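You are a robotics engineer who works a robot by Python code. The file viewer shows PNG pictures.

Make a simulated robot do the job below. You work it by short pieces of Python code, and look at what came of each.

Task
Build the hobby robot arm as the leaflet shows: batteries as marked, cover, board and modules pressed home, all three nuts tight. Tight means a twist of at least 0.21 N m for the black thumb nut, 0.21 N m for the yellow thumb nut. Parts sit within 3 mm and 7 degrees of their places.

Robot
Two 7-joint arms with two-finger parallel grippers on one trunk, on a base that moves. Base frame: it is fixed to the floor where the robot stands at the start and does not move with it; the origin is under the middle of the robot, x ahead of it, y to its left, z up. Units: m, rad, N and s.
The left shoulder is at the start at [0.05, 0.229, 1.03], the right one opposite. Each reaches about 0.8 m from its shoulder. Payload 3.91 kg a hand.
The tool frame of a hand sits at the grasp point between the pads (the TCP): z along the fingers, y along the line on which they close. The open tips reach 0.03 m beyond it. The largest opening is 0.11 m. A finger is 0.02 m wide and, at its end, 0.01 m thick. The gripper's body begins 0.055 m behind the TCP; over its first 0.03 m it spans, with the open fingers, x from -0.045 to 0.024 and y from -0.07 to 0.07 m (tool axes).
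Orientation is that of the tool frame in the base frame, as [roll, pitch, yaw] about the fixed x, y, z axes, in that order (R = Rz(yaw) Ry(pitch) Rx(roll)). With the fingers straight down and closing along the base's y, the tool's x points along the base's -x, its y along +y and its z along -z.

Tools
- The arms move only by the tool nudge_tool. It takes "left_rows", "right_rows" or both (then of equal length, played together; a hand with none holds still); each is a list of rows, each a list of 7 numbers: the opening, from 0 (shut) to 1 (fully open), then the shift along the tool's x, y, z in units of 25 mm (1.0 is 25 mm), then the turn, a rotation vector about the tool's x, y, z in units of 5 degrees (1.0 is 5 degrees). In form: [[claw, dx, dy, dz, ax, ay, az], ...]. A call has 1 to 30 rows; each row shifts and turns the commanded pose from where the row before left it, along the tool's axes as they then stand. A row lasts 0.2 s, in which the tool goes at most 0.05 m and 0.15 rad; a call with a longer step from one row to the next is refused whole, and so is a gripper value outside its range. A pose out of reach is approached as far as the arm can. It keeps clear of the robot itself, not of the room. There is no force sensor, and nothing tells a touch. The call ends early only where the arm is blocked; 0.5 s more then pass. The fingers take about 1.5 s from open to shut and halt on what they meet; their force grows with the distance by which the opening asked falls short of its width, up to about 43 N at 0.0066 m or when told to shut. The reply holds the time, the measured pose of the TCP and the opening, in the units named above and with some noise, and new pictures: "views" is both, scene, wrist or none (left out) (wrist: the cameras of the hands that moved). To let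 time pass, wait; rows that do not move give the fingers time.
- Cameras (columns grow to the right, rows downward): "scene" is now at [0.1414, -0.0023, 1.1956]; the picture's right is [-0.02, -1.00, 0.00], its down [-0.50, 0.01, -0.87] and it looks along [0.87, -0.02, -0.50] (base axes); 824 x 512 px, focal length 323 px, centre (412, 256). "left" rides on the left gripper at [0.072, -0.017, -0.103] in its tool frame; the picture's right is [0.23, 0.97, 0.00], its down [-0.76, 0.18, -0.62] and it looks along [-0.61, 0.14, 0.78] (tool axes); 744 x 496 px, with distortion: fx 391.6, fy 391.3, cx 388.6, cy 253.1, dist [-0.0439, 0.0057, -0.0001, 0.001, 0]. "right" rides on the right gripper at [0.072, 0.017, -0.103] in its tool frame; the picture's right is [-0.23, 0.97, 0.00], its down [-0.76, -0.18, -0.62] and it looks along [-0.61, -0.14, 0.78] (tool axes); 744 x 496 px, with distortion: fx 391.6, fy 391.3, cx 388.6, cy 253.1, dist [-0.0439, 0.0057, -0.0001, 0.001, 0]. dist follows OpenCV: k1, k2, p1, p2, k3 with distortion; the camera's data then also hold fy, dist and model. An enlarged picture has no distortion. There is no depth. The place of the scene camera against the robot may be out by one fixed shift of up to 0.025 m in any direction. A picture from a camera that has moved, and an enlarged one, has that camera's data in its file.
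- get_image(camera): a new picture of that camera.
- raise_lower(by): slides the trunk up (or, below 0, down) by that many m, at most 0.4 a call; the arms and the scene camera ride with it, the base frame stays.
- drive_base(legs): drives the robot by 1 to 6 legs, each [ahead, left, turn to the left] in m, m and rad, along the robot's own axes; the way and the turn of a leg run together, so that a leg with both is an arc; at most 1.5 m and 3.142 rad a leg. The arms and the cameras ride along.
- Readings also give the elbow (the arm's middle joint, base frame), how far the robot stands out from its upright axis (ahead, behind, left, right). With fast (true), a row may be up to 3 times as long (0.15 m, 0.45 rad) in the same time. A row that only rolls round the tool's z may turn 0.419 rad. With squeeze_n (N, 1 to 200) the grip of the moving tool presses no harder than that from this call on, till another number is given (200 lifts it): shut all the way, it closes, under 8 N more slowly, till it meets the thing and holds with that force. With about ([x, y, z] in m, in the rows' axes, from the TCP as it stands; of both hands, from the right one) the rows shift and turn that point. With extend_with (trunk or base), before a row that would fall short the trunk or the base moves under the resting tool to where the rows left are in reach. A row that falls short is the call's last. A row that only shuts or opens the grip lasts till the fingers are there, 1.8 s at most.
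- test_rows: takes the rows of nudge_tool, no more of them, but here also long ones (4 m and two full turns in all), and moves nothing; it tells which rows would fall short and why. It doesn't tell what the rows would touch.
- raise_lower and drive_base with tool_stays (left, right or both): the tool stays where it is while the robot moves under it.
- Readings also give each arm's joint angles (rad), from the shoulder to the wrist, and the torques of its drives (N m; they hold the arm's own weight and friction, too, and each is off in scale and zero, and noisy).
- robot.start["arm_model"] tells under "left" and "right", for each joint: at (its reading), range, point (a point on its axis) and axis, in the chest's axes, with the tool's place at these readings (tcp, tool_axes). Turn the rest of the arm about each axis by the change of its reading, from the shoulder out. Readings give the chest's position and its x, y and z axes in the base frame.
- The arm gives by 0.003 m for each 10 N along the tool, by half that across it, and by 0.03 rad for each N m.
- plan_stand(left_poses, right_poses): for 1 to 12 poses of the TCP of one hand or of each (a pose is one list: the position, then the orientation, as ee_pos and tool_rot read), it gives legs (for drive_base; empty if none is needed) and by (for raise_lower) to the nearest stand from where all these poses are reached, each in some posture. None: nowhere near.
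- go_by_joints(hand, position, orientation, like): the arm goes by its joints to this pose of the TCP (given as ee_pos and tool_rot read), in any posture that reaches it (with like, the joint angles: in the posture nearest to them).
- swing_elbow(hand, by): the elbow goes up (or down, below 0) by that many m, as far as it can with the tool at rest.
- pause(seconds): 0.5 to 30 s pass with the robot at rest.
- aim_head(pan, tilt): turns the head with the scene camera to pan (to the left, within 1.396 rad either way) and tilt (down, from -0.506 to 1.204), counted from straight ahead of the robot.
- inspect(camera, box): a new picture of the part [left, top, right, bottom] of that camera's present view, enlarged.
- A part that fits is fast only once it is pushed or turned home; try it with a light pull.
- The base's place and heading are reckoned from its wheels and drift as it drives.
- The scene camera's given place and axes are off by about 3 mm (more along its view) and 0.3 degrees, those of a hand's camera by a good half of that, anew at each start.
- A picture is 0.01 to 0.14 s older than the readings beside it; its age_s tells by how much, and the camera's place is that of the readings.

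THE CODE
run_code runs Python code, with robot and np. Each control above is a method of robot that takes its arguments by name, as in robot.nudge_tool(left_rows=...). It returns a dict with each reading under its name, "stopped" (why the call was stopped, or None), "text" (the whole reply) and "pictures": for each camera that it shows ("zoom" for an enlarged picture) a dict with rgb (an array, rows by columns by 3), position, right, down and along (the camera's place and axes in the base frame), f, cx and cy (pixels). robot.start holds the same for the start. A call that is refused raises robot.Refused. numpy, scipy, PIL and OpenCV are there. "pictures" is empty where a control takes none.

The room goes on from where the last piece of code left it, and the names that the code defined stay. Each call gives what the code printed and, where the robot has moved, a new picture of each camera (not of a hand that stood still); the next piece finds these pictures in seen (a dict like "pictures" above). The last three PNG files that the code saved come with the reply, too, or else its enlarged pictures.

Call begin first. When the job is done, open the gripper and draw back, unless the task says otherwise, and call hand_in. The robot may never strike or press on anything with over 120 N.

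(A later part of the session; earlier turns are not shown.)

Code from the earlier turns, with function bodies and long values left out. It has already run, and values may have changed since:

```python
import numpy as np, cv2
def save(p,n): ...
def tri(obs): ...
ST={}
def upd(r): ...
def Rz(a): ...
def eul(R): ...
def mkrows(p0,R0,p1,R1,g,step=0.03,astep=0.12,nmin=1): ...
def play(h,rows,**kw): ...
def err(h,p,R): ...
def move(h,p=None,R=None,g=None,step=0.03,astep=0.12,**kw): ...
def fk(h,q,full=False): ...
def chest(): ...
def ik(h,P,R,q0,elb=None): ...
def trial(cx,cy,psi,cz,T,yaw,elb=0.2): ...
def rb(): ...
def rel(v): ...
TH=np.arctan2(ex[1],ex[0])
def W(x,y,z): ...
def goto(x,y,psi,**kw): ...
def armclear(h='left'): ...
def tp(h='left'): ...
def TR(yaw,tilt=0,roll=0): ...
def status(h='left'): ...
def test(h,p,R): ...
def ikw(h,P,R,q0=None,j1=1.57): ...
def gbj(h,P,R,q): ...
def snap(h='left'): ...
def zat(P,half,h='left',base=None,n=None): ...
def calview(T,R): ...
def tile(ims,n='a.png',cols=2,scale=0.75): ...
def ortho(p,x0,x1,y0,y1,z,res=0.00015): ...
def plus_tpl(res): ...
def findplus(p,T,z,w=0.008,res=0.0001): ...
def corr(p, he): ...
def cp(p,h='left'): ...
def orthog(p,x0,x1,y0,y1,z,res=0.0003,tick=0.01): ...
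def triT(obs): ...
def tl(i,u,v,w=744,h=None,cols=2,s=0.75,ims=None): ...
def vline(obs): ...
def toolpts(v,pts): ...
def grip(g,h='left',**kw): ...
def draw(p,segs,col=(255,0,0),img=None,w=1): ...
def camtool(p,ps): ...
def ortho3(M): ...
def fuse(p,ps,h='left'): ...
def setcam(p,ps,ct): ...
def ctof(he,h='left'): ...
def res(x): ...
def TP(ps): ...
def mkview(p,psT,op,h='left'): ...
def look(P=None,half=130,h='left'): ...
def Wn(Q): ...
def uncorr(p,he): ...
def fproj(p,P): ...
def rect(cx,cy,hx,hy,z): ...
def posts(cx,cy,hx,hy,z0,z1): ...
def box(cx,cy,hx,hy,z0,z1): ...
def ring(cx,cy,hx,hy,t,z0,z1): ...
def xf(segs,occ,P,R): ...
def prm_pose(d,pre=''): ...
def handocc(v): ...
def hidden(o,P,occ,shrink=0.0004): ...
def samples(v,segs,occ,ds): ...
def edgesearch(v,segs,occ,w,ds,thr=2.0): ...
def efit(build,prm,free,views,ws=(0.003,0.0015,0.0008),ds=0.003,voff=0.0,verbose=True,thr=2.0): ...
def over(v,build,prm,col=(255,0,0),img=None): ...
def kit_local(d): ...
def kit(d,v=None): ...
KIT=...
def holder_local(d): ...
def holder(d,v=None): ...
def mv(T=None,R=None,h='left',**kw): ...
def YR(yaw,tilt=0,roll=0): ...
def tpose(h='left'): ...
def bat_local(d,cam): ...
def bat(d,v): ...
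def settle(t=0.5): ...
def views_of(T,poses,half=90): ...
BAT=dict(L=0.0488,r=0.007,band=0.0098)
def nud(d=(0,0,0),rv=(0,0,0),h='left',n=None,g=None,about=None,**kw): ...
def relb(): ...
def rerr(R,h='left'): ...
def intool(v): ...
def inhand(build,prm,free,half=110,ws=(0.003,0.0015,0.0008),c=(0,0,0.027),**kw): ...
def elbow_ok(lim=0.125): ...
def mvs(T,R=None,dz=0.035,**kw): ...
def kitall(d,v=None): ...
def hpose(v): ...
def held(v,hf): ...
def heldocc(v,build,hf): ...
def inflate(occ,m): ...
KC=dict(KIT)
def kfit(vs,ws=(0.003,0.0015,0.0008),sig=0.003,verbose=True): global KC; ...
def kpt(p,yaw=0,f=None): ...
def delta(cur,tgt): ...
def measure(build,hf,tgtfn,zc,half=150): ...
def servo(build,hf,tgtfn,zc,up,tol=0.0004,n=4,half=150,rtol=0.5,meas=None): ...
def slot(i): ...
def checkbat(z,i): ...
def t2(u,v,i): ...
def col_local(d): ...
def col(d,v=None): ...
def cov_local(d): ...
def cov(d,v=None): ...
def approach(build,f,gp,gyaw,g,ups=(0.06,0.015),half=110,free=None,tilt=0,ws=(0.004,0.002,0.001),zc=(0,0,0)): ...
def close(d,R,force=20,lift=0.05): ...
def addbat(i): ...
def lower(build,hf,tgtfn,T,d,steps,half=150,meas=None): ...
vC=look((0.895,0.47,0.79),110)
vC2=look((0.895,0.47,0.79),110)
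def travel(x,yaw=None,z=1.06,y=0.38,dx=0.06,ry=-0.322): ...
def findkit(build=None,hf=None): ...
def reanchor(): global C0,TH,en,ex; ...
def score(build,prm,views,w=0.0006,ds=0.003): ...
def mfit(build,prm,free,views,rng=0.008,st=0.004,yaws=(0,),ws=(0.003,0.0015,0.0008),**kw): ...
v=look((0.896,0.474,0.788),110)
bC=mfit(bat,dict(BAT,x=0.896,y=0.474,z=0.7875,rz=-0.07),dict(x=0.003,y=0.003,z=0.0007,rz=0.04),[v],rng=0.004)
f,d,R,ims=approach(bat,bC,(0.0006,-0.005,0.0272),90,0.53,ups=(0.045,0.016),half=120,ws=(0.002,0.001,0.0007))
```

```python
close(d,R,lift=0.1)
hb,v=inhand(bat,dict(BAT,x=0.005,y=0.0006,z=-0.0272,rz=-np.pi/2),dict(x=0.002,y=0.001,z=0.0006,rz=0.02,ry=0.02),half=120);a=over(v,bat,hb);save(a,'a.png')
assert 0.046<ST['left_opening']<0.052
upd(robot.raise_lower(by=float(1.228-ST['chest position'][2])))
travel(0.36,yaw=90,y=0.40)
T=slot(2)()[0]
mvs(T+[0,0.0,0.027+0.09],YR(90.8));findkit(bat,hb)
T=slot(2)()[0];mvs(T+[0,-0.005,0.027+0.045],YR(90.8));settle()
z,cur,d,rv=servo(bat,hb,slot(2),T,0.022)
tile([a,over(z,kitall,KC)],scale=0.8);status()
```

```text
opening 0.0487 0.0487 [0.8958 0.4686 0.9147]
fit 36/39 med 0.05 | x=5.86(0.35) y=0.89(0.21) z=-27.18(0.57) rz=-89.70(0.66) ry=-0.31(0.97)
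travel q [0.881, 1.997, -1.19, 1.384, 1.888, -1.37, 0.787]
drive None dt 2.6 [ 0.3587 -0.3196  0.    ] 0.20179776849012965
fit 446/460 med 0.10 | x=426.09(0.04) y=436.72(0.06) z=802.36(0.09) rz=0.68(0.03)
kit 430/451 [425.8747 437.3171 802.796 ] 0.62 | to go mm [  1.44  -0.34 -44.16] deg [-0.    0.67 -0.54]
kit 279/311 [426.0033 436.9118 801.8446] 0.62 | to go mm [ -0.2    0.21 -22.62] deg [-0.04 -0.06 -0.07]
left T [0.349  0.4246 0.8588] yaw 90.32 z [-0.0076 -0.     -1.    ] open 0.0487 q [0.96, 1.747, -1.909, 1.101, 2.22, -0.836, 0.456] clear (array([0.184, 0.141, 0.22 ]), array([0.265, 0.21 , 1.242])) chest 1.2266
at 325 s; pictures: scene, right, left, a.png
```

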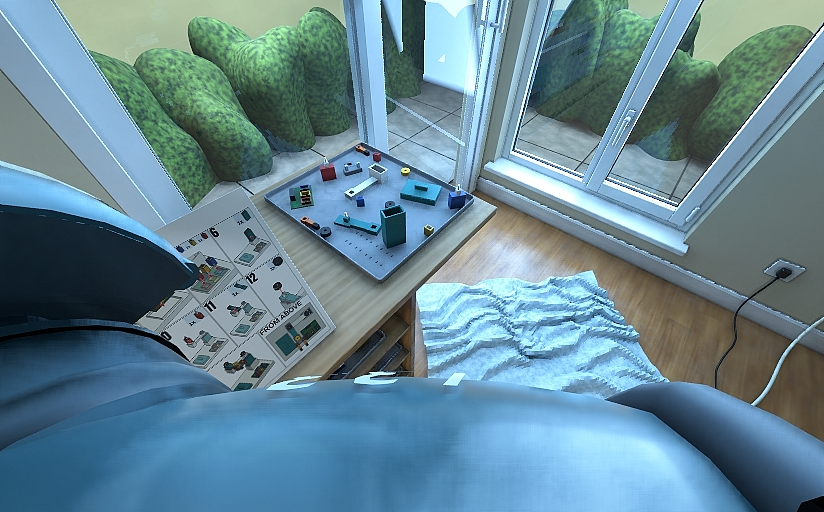

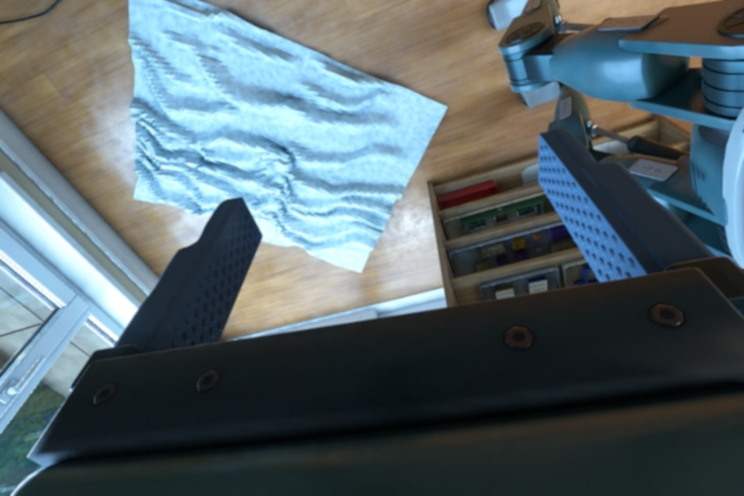

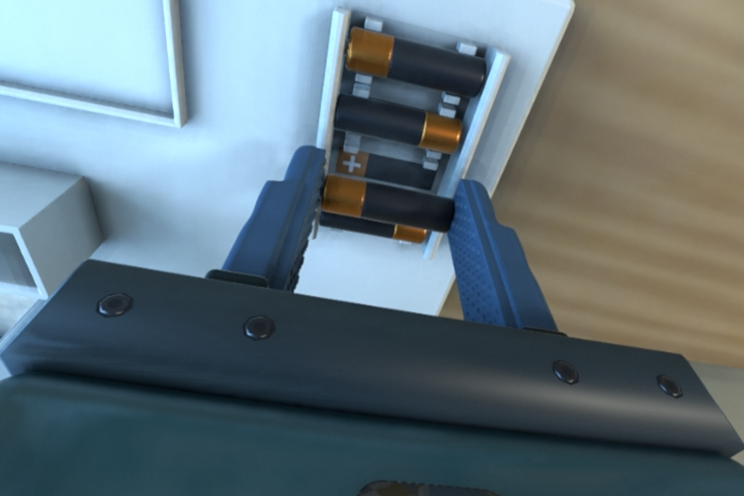

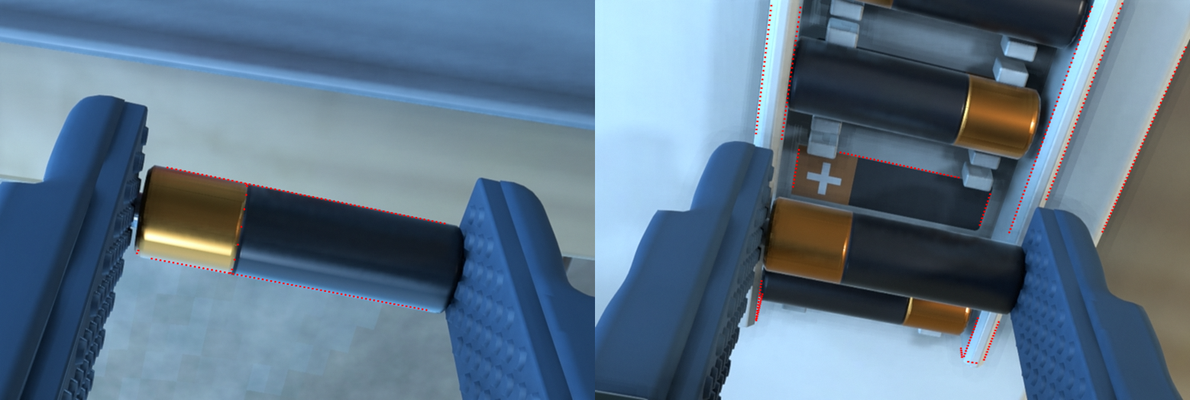

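```python
zs,d=lower(bat,hb,slot(2),T,d,(0.0165,0.0125))
grip(0.53);settle();z1=look(T,130);nud((0,0,0.05),n=3);grip(0.8);settle();addbat(2)
z=look(kpt((KIT['bx'],KIT['by'],0.007))[0],150);kfit([z,z['full']])
for i in range(4): f=checkbat(z,i)
tile([z1,z],scale=0.8);reanchor()
```

```text
kit 249/285 [425.9544 437.1768 802.2549] 0.59 | to go mm [  0.26  -0.12 -16.1 ] deg [-0.01 -0.13 -0.07]
kit 246/274 [426.071  437.4814 802.28  ] 0.59 | to go mm [  0.09  -0.25 -12.86] deg [-0.01 -0.06 -0.1 ]
fit 511/534 med 0.10 | x=426.52(0.03) y=436.77(0.07) z=802.46(0.10) rz=0.65(0.03)
battery 0 39 49 off mm [ 0.1412 -0.5729  1.6131]
battery 1 43 55 off mm [ 0.4732 -0.0442 -1.4142]
battery 2 43 56 off mm [ 0.3863 -0.0111 -0.9688]
battery 3 51 57 off mm [ 0.4666  0.6266 -0.8068]
robot at [ 0.3595 -0.3229  0.    ] 0.20566401072816365
at 331 s; pictures: scene, left, a.png
```

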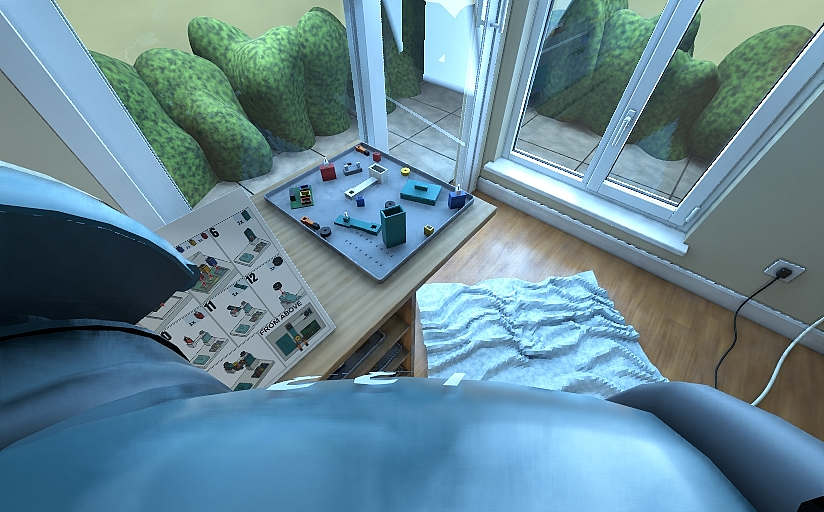

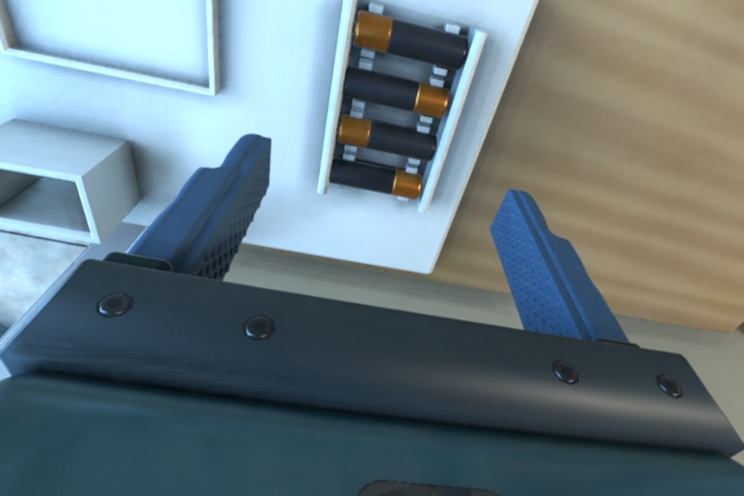

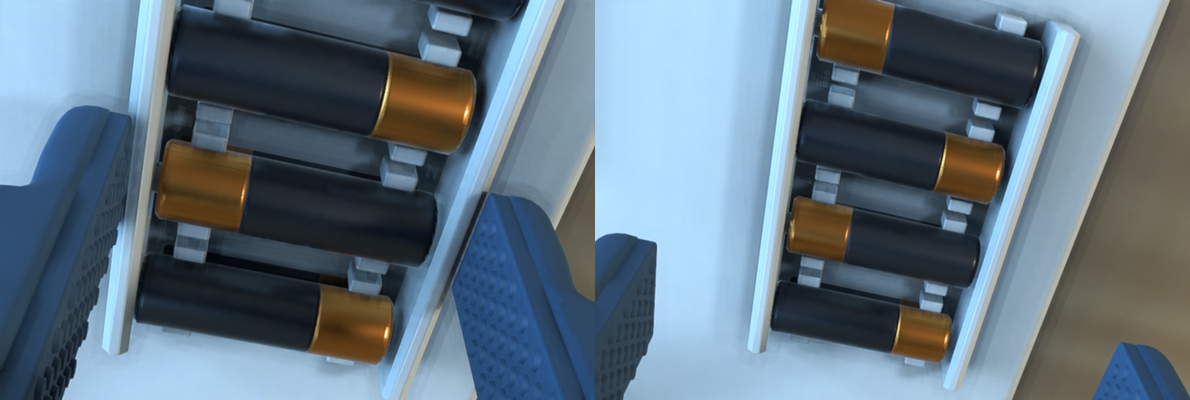

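```python
grip(0.0);zs=[]
for i in(2,1,0):
    T=slot(i)()[0]
    mvs(T+[0,0,0.03+0.007+0.012],YR(90.8));settle();z=look(T,200);kfit([z,z['full']],verbose=False)
    T=slot(i)()[0];d=T+[0,0,0.037]-z['pose'][0];t0=np.array(ST['left_joint torques'])
    nud(d-[0,0,0.003],n=4);settle();z=look(T,200);kfit([z,z['full']],verbose=False)
    print(i,'tips above plate',(z['pose'][0][2]-0.03-KC['z'])*1000,'torque change',np.array(ST['left_joint torques'])-t0,armclear()[0]);zs.append(z)
    nud((0,0,0.015),n=2)
nud((0,0.01,0.05),n=2);grip(0.8);settle()
z=look(kpt((KIT['bx'],KIT['by'],0.007))[0],150);kfit([z,z['full']])
for i in range(4): f=checkbat(z,i)
tile([zs[-1],z],scale=0.8)
```

```text
2 tips above plate 15.220653776865989 torque change [-1.43 -2.96 -2.82  1.21 -0.2   0.08  0.01] [0.175 0.134 0.224]
1 tips above plate 15.385497470864928 torque change [-1.41 -1.33 -2.01  0.63 -0.27  0.18  0.06] [0.187 0.13  0.2  ]
0 tips above plate 15.562140844398442 torque change [-1.47 -1.67 -2.02  1.19 -0.04  0.23 -0.06] [0.197 0.122 0.177]
fit 607/697 med 0.12 | x=424.21(0.03) y=433.84(0.06) z=802.67(0.07) rz=0.84(0.03)
battery 0 35 57 off mm [ 0.2313 -0.4427  0.8983]
battery 1 45 56 off mm [ 0.2324  0.2614 -1.2765]
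battery 2 47 57 off mm [ 0.1595  0.0434 -0.7204]
battery 3 44 57 off mm [ 0.3872  0.9584 -0.8318]
at 350 s; pictures: scene, left, a.png
```

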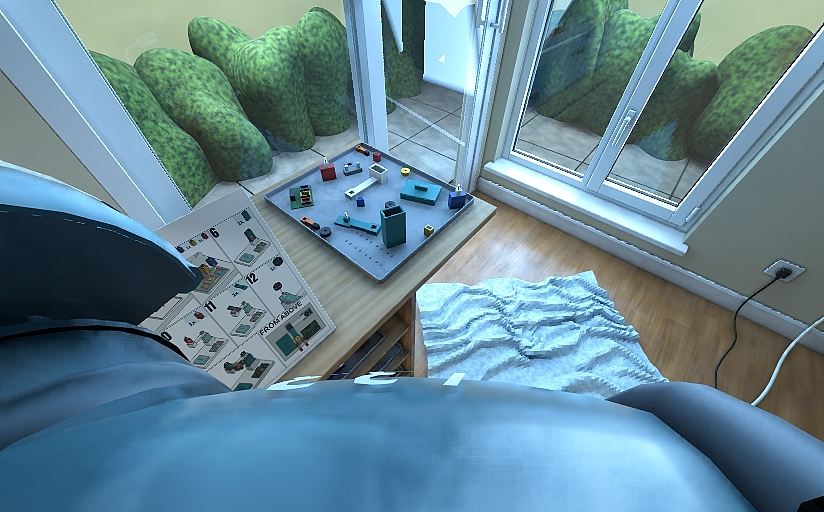

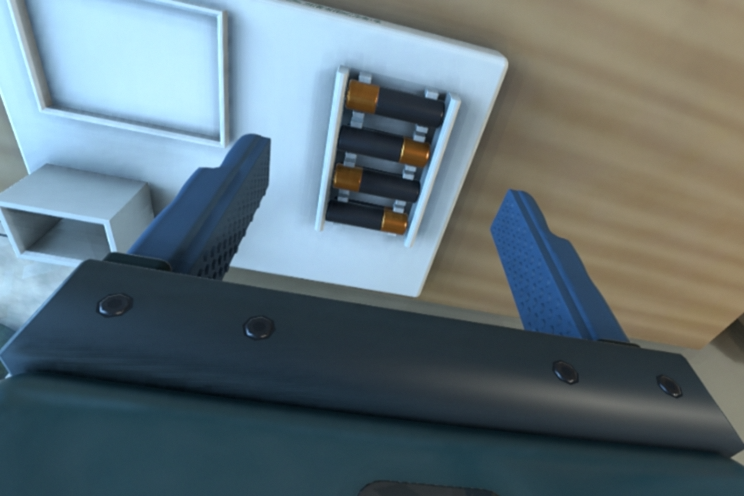

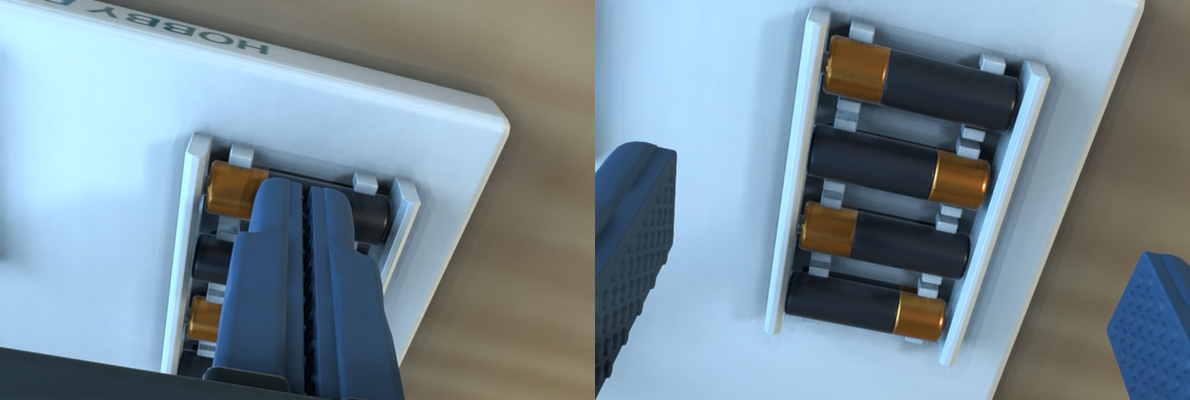

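```python
travel(0.72,yaw=90)
T=(1.017,0.18,0.80)
mvs((0.90,0.28,1.04),YR(80))
cv=views_of(T,[((1.0,0.17,0.96),YR(21)),((1.04,0.19,0.96),YR(160)),((1.017,0.17,0.95),YR(111,8))],half=150);status()
tile(cv,scale=0.9)
```

```text
travel q [0.785, 2.059, -1.166, 1.492, 1.95, -1.3, 0.826]
drive None dt 2.7 [ 0.7171 -0.3242  0.    ] 0.20366401072816365
left T [1.0176 0.1706 0.9485] yaw 110.94 z [-0.0511  0.132  -0.9899] open 0.0885 q [0.703, 1.281, -0.841, 1.861, 1.213, -1.611, 2.229] clear (array([0.172, 0.172, 0.43 ]), array([0.734, 0.214, 1.156])) chest 1.2256
at 368 s; pictures: scene, right, left, a.png
```

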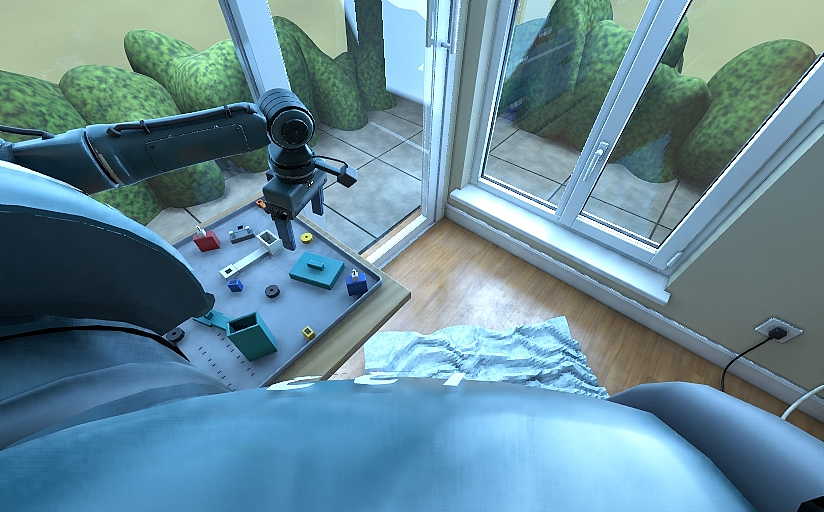

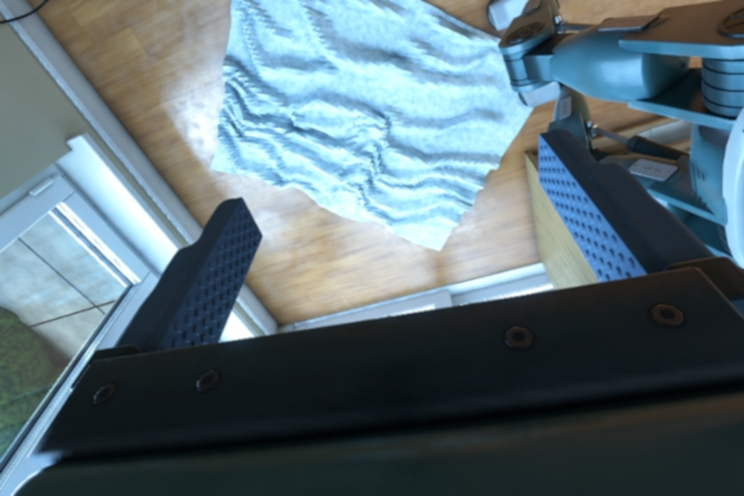

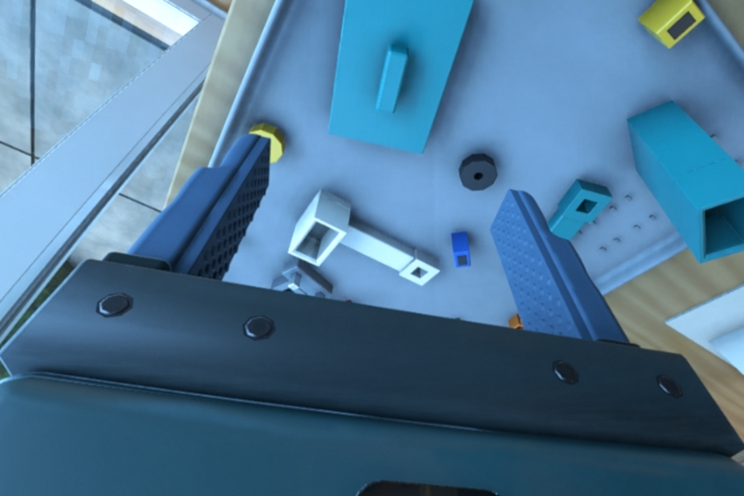

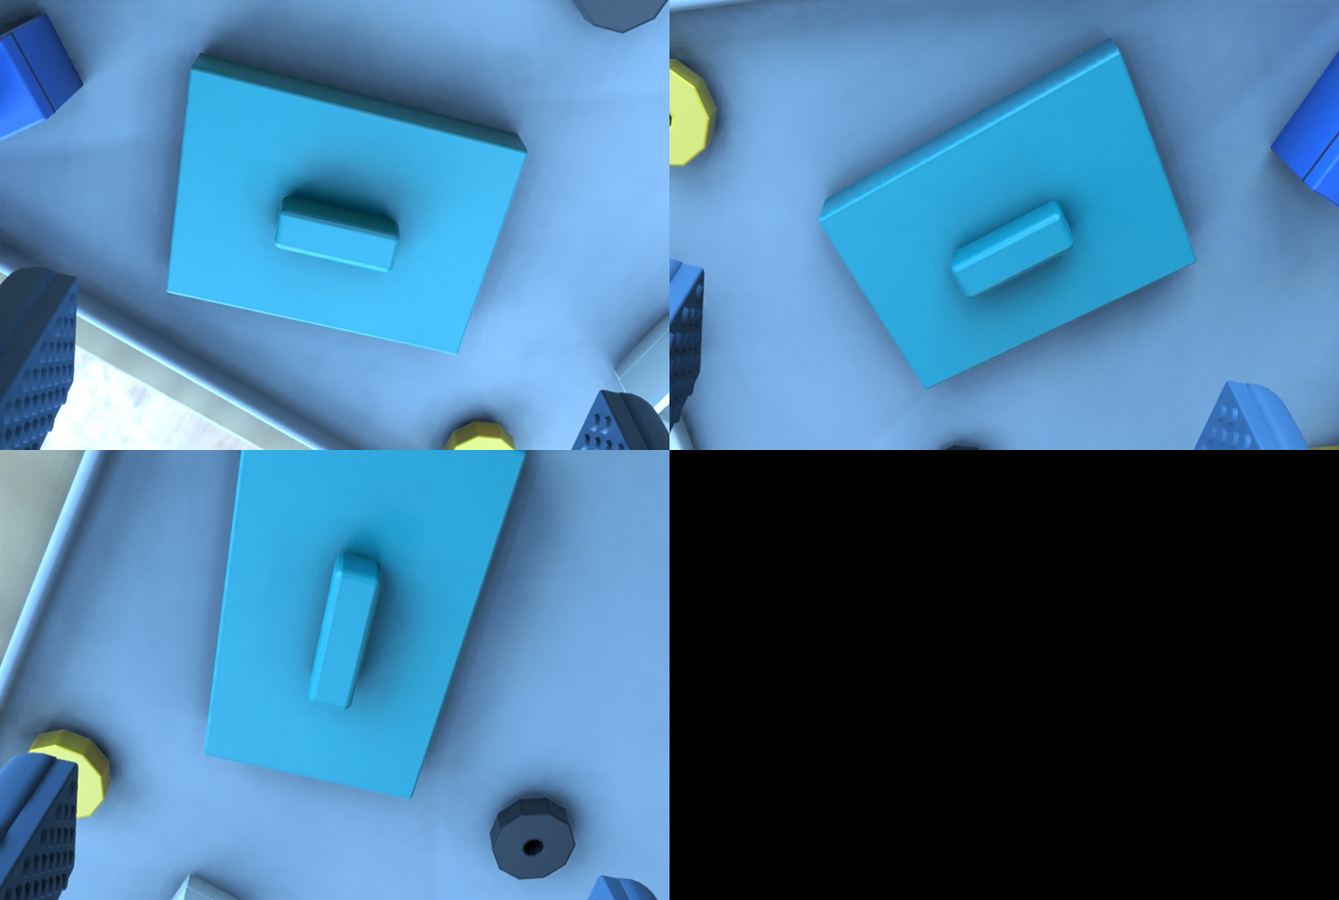

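```python
def tt(vs,i,u,v,s=0.9,cols=2): return (vs[i],u/s-(i%cols)*744,v/s-(i//cols)*500)
cs=[tri([tt(cv,0,457,353),tt(cv,1,820,219),tt(cv,2,205,753)]),tri([tt(cv,0,526,152),tt(cv,1,927,388),tt(cv,2,412,798)]),tri([tt(cv,0,167,292),tt(cv,1,1119,51)]),tri([tt(cv,0,191,68),tt(cv,1,1195,261)])]
for c in cs: print(c)
print('knob',tri([tt(cv,0,388,270),tt(cv,1,953,268),tt(cv,2,316,702)]))
cc=np.mean([c[0] for c in cs],0)
v0=dict(x=cc[0],y=cc[1],z=0.781,rz=np.radians(21),hx=0.0335,hy=0.049,h=cc[2]-0.781,kx=0.0055,ky=0.0175,kh=0.034)
COV=efit(cov,v0,dict(x=0.002,y=0.002,z=0.001,rz=0.03,hx=0.001,hy=0.001,h=0.002,kx=0.001,ky=0.001,kh=0.003),cv,ws=(0.0025,0.0015,0.001,0.0007),voff=0.0004)
tile([over(v,cov,COV) for v in COV['_views']],cols=3,scale=0.6)
```

```text
(array([1.0278, 0.2358, 0.8024]), [0.0003, 0.0005, 0.0003])
(array([0.9667, 0.2118, 0.803 ]), [0.0001, 0.0002, 0.0002])
(array([1.0629, 0.1455, 0.8031]), [0.0, 0.0])
(array([1.0016, 0.1219, 0.8028]), [0.0003, 0.0003])
knob (array([1.013 , 0.1964, 0.8165]), [0.0004, 0.0007, 0.0009])
fit 436/514 med 0.08 | x=1014.90(0.24) y=178.98(0.26) z=781.38(0.67) rz=21.13(0.06) hx=33.00(0.09) hy=48.77(0.13) h=21.14(0.44) kx=5.55(0.07) ky=17.42(0.12) kh=34.06(0.48)
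at 368 s; pictures: a.png
```

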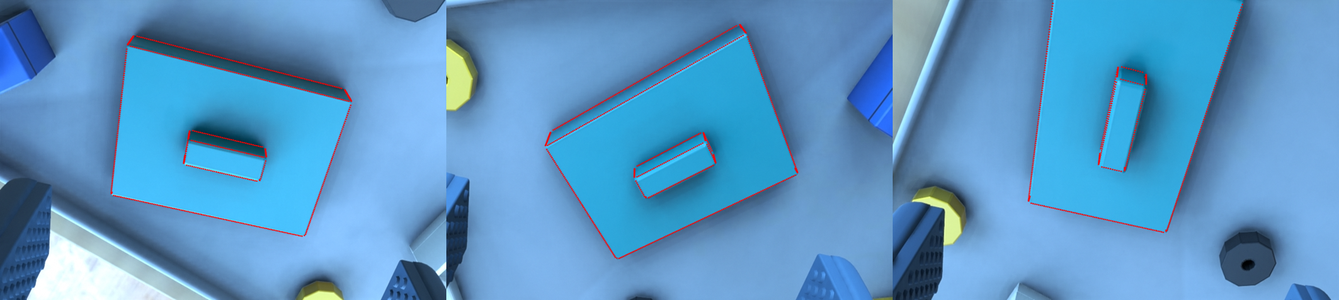

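```python
COVD={k:COV[k] for k in('hx','hy','h','kx','ky','kh')}
f,d,R,ims=approach(cov,COV,(0,0,0.0535),90,0.25,ups=(0.05,0.015),half=190,ws=(0.002,0.001,0.0007),zc=(0,0,0.02))
close(d,R,force=30,lift=0.08)
hc,v=inhand(cov,dict(COVD,x=0,y=0,z=-0.0535,rz=-np.pi/2),dict(x=0.001,y=0.001,z=0.0007,rz=0.01,rx=0.01,ry=0.01),half=230,c=(0,0,0.03),ws=(0.002,0.001,0.0007))
tile([ims[-1],over(v,cov,hc)],scale=0.8)
```

```text
fit 126/148 med 0.10 | x=1015.37(0.08) y=178.91(0.08) z=781.13(0.28) rz=21.15(0.15)
fit 105/118 med 0.08 | x=1014.86(0.10) y=179.39(0.10) z=781.52(0.26) rz=21.06(0.21)
opening 0.0108 0.0108 [1.0144 0.1802 0.9131]
fit 97/102 med 0.12 | x=-0.29(0.13) y=-0.11(0.16) z=-53.25(0.31) rz=-89.99(0.17) rx=-0.07(0.31) ry=-0.06(0.46)
at 380 s; pictures: scene, left, a.png
```

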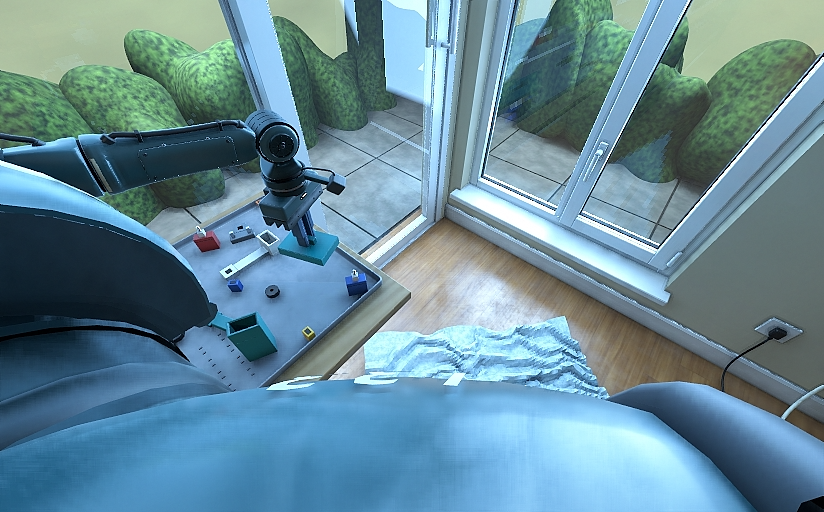

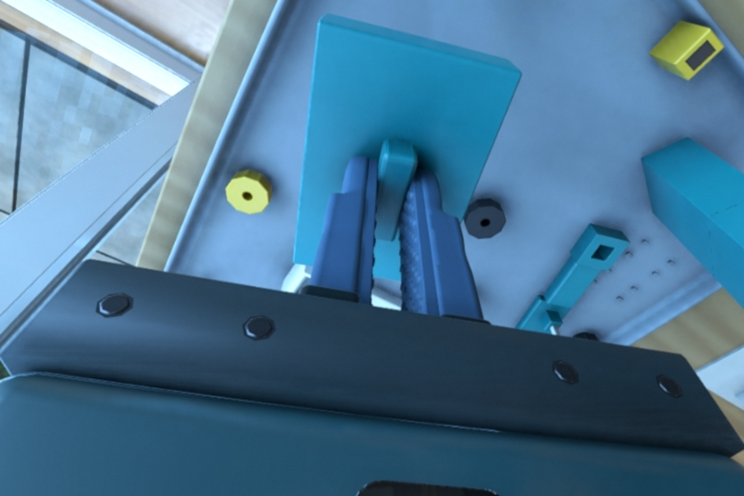

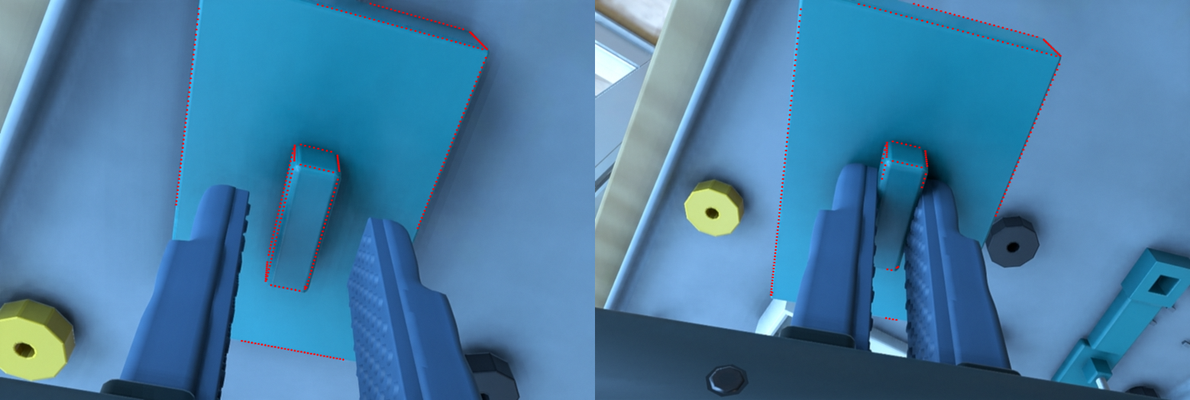

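```python
travel(0.36,yaw=90,y=0.39,z=1.07)
covt=lambda: kpt((KIT['bx'],KIT['by'],0.0))
T=covt()[0]
mvs(T+[0,0.0,0.053+0.10],YR(90.8));findkit(cov,hc)
T=covt()[0];mvs(T+[0,0,0.053+0.045],YR(90.8));settle()
zc=T+[0.05,0,0]
z,cur,d,rv=servo(cov,hc,covt,zc,0.022,half=220,rtol=0.4)
tile([over(z,kitall,KC),over(z['full'],kitall,KC)],scale=0.9);status()
```

```text
travel q [0.892, 2.028, -1.182, 1.452, 1.887, -1.372, 0.817]
drive None dt 2.7 [ 0.3618 -0.3195  0.    ] 0.20766401072816365
fit 299/316 med 0.09 | x=425.16(0.09) y=437.56(0.12) z=803.07(0.15) rz=1.01(0.05)
kit 391/414 [424.3894 435.9337 802.5317] 1.1 | to go mm [ -0.31  -1.77 -46.15] deg [-0.21  0.03  0.59]
kit 248/250 [425.2214 436.9734 802.1803] 1.15 | to go mm [ -0.14   0.19 -22.4 ] deg [-0.29  0.04  0.13]
left T [0.3475 0.4178 0.8773] yaw 91.0 z [-0.0007  0.005  -1.    ] open 0.0108 q [1.0, 1.824, -1.888, 1.192, 2.136, -0.85, 0.511] clear (array([0.198, 0.148, 0.211]), array([0.252, 0.202, 1.256])) chest 1.2293
at 396 s; pictures: scene, right, left, a.png
```

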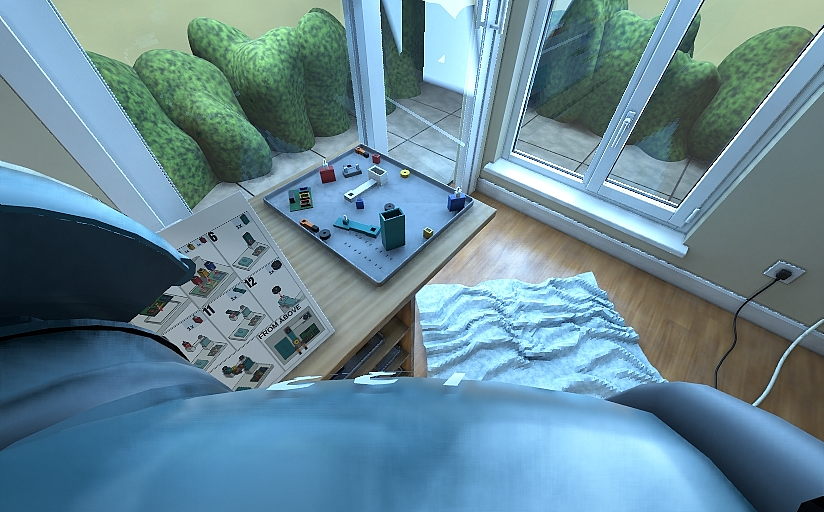

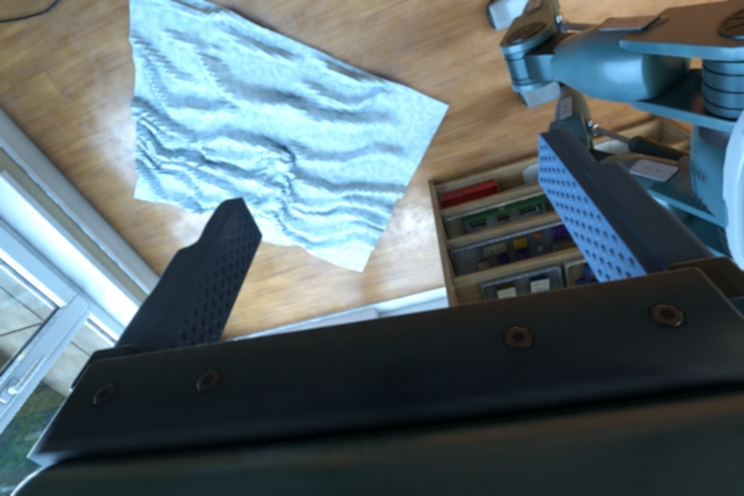

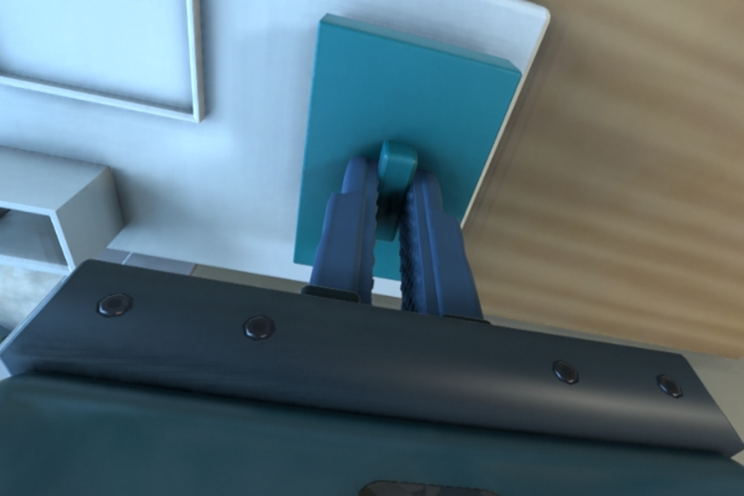

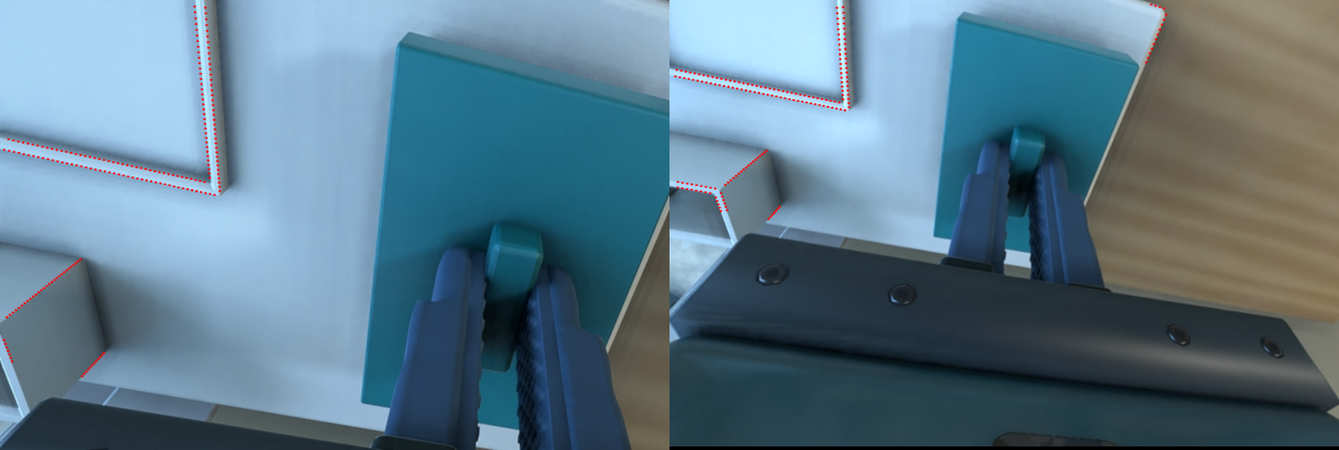

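```python
HF=dict(x=0.0007,y=0.0005,z=0.0005,rz=0.008,rx=0.008,ry=0.008)
def measure(build,hf,tgtfn,zc,half=150,refit=True):
    z=look(zc,half);vs=[z,z['full']];s=''
    if refit:
        g=efit(build,hf,HF,[intool(v) for v in vs],ws=(0.0015,0.001,0.0007),verbose=False)
        s='| slip %s %s (%d/%d)'%(((prm_pose(g)[0]-prm_pose(hf)[0])*1000).round(1),np.degrees([g[k]-hf[k] for k in('rx','ry','rz')]).round(1),g['_in'],g['_n']);z['held']=g
    for v in vs: v['occ']=inflate(heldocc(v,build,hf),0.0015)
    f=kfit(vs,verbose=False);cur=held(z,hf);d,rv=delta(cur,tgtfn())
    print('kit %d/%d'%(f['_in'],f['_n']),(prm_pose(f)[0]*1000).round(1),round(np.degrees(f['rz']),2),'| to go',(d*1000).round(2),rv.round(1),s)
    return z,cur,d,rv
def lower(build,hf,tgtfn,T,d,steps,half=150,meas=None,gain=1.0):
    zs=[]
    for up in steps:
        nud((gain*d[0],gain*d[1],d[2]+up),n=2);settle();z,cur,d,rv=(meas or measure)(build,hf,tgtfn,T,half);zs.append(z)
        if -d[2]>up+0.002: print('held up at',-d[2],ST['left_joint torques']);break
    return zs,d
z,cur,d,rv=measure(cov,hc,covt,zc,220);print(ST['left_joint torques'])
zs,d=lower(cov,hc,covt,zc,d,(0.0175,0.013,0.009,0.005,0.0015),half=220);print(ST['left_joint torques'])
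save(zs[-1],'a.png')
```

```text
kit 214/216 [425.2 436.9 802.3] 1.16 | to go [ -0.2    0.1  -22.28] [-0.3  0.   0.1] | slip [-0.1 -0.   0.4] [0.9 0.1 0.2] (205/231)
[0.51, 8.96, 3.51, -2.7, -0.03, 0.1, 0.02]
kit 233/234 [425.7 436.6 802.1] 1.1 | to go [ -0.07   0.21 -17.45] [-0.2  0.   0.2] | slip [-0.  -0.   0.5] [1.  0.  0.2] (203/231)
kit 216/218 [424.7 436.1 802.2] 1.1 | to go [ -0.8   -0.47 -12.8 ] [-0.2  0.   0.2] | slip [-0.1 -0.   0.4] [1.  0.1 0.2] (202/229)
kit 203/205 [424.3 436.4 803.4] 1.19 | to go [-0.   -0.04 -9.17] [-0.3 -0.   0.2] | slip [-0.1 -0.   0.4] [0.8 0.1 0.1] (201/227)
kit 196/197 [424.7 436.3 802.1] 1.18 | to go [-0.23 -0.2  -4.72] [ 0.2  0.  -0.1] | slip [-0.1 -0.   0.4] [0.9 0.  0.1] (199/226)
kit 191/192 [424.9 437.  802.1] 1.16 | to go [-0.17 -0.16 -2.16] [ 0.2  0.1 -0. ] | slip [-0.   0.   0.5] [1.  0.1 0.1] (198/225)
[0.54, 8.2, 2.94, -3.0, -0.05, -0.05, 0.15]
at 402 s; pictures: scene, left, a.png
```

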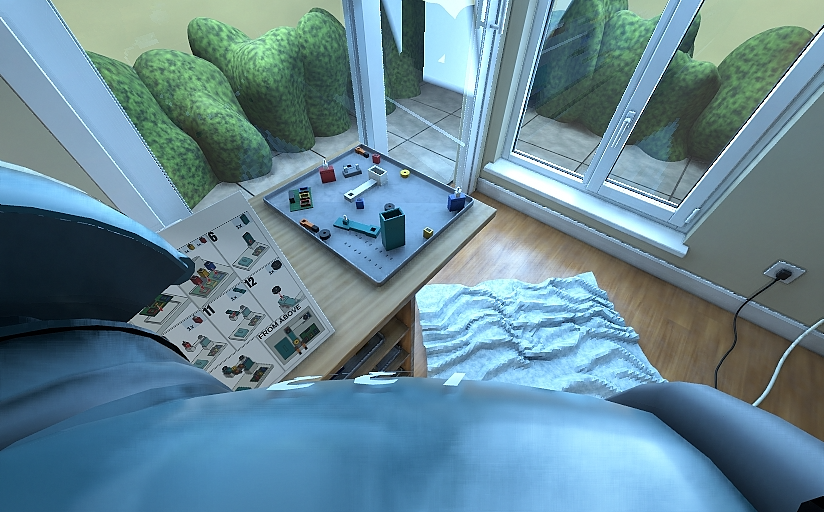

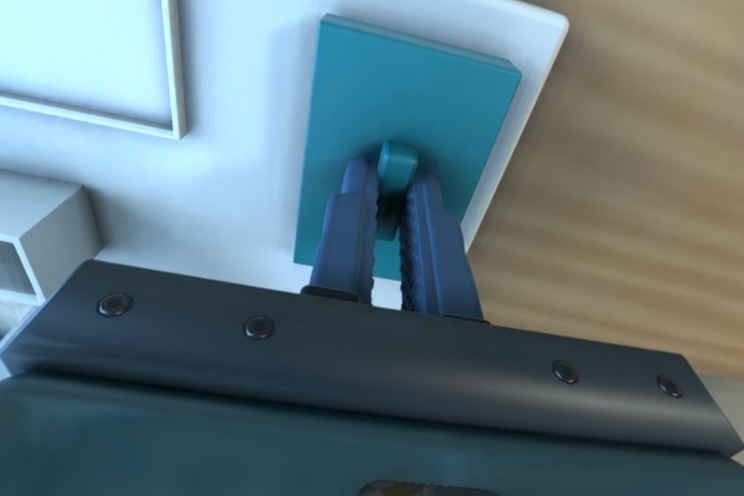

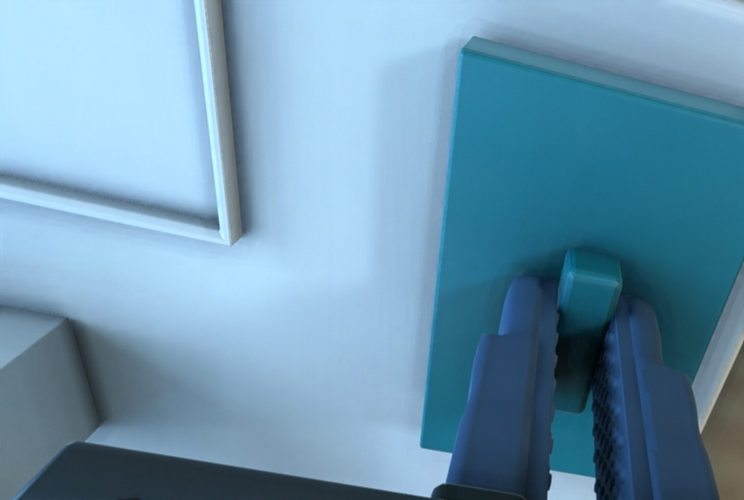

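```python
def tq(n=3,h='left'):
    a=[]
    for i in range(n): settle();a.append(ST[h+'_joint torques'])
    return np.mean(a,0)
def force(t1,t0,h='left'):
    c,Rc=chest();P,Rt,pts,axs=fk(h,ST[h+'_joint angles'],True)
    J=np.stack([np.cross(axs[i],P-pts[i]) for i in range(7)],1);w=np.array([1,1,1,1,2,2,0.1])
    A=J.T*w[:,None];F=np.linalg.solve(A.T@A+np.diag([0.02,0.02,0]),-A.T@((np.array(t1)-t0)*w));return Rz(-TH)@Rc@F
t0=tq()
def press(build,hf,tgtfn,zc,t0,fmax=30,step=0.002,nmax=10,half=220,meas=None):
    tot=0
    for i in range(nmax):
        nud((0,0,-step));tot+=step;F=force(tq(2),t0);print('pushed',round(tot*1000,1),'F',F.round(1),ST['stopped'],end=' ')
        z,cur,d,rv=(meas or measure)(build,hf,tgtfn,zc,half)
        if F[2]>fmax: break
    return z,tot
z,tot=press(cov,hc,covt,zc,t0,fmax=28,nmax=8);save(z,'a.png');status()
```

```text
pushed 2.0 F [1.4 1.6 0.3] None kit 191/192 [424.9 436.8 802.7] 1.17 | to go [ 0.01 -0.08 -0.16] [0.  0.2 0.1] | slip [-0.   0.   0.5] [1.  0.  0.1] (197/225)
pushed 4.0 F [2.3 1.8 2. ] None kit 187/189 [424.6 436.4 803. ] 1.09 | to go [-0.35 -0.4   0.98] [0.  0.1 0.1] | slip [0.  0.  0.5] [1.  0.1 0. ] (200/224)
pushed 6.0 F [1.9 1.4 7.2] None kit 188/189 [424.6 436.4 803. ] 1.07 | to go [-0.36 -0.42  1.  ] [0.  0.1 0. ] | slip [-0.   0.   0.5] [1.  0.1 0. ] (199/224)
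pushed 8.0 F [ 2.3  0.6 11.9] None kit 189/190 [424.5 436.4 803. ] 1.18 | to go [-0.39 -0.45  0.99] [0.  0.1 0. ] | slip [-0.   0.1  0.5] [1.  0.1 0. ] (202/224)
pushed 10.0 F [ 2.3  0.6 16.1] None kit 189/190 [424.5 436.3 803. ] 1.16 | to go [-0.41 -0.45  1.02] [ 0.   0.2 -0. ] | slip [-0.   0.1  0.5] [ 1.   0.1 -0. ] (198/224)
pushed 12.0 F [ 3.3 -1.  20.8] None kit 189/190 [424.4 436.3 803. ] 1.15 | to go [-0.45 -0.47  1.01] [ 0.   0.2 -0.1] | slip [-0.   0.1  0.5] [ 0.9  0.1 -0.1] (199/224)
pushed 14.0 F [ 3.6 -1.3 24.9] None kit 188/189 [424.5 436.3 803. ] 1.13 | to go [-0.48 -0.47  1.03] [ 0.   0.3 -0.1] | slip [-0.   0.1  0.5] [ 1.   0.1 -0.1] (200/224)
pushed 16.0 F [ 4.  -2.3 30.5] None kit 187/188 [424.2 436.1 802.2] 1.16 | to go [-0.49 -0.52  1.11] [-0.1  0.3 -0.1] | slip [-0.   0.1  0.6] [ 0.9  0.2 -0.1] (197/222)
left T [0.3465 0.4183 0.8547] yaw 91.23 z [ 0.0036  0.0001 -1.    ] open 0.0109 q [1.012, 1.747, -1.998, 1.108, 2.262, -0.796, 0.435] clear (array([0.185, 0.136, 0.213]), array([0.27 , 0.206, 1.243])) chest 1.2285
at 415 s; pictures: scene, left, a.png
```

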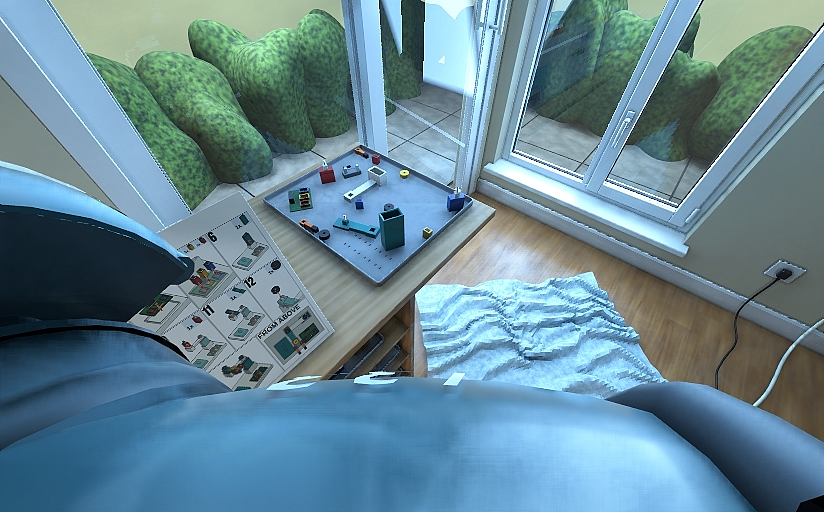

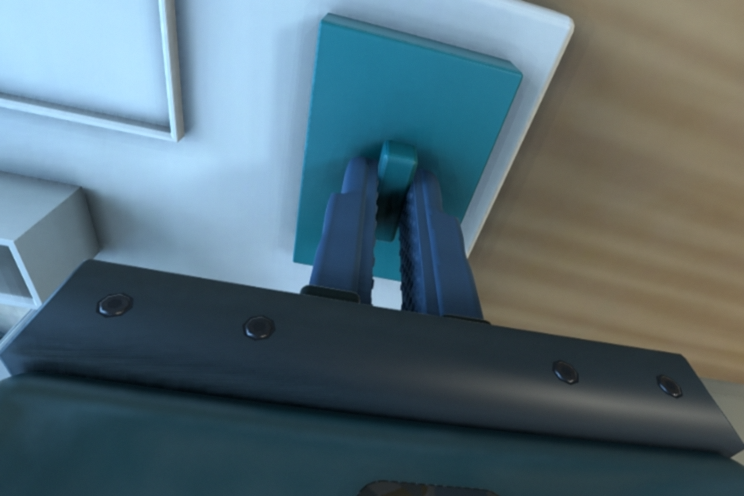

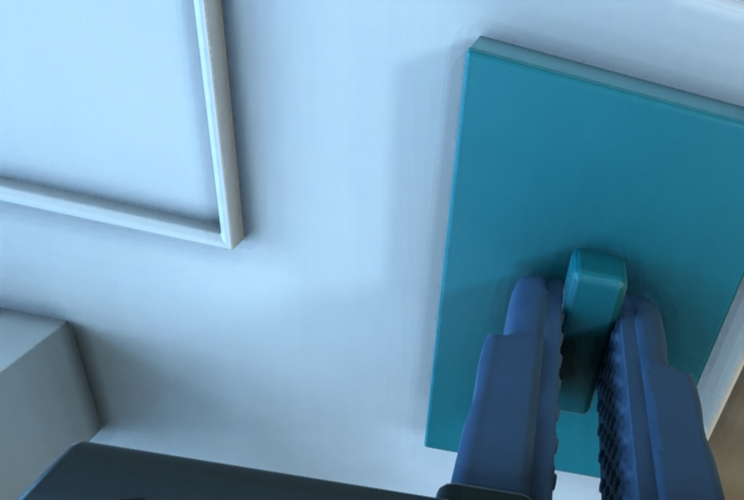

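```python
nud((0,0,0.0127),n=3);print(force(tq(2),t0));measure(cov,hc,covt,zc,220)
for i in range(3):
    nud((0,0,0.001));print(force(tq(2),t0).round(1),end=' ');z,*_=measure(cov,hc,covt,zc,220)
save(z,'a.png')
```

```text
[1.9571 1.8577 1.2504]
kit 187/190 [424.5 436.2 802.2] 1.15 | to go [-0.42 -0.48  1.11] [-0.1  0.3 -0. ] | slip [-0.   0.1  0.6] [ 0.9  0.1 -0. ] (199/224)
[1.9 1.4 1.6] kit 187/190 [424.5 436.3 802.2] 1.16 | to go [-0.39 -0.47  1.12] [-0.1  0.3 -0. ] | slip [-0.   0.1  0.6] [ 0.9  0.1 -0. ] (199/224)
[ 1.9  2.3 -1.4] kit 187/190 [424.5 436.3 802.2] 1.17 | to go [-0.37 -0.44  1.12] [-0.1  0.3  0. ] | slip [-0.   0.1  0.6] [ 0.9  0.1 -0. ] (200/224)
[ 2.2  2.1 -2.7] kit 186/188 [424.3 436.3 802.2] 1.16 | to go [-0.4  -0.44  1.08] [-0.1  0.2  0. ] | slip [-0.   0.1  0.6] [ 0.9  0.1 -0. ] (197/224)
at 421 s; pictures: scene, right, a.png
```

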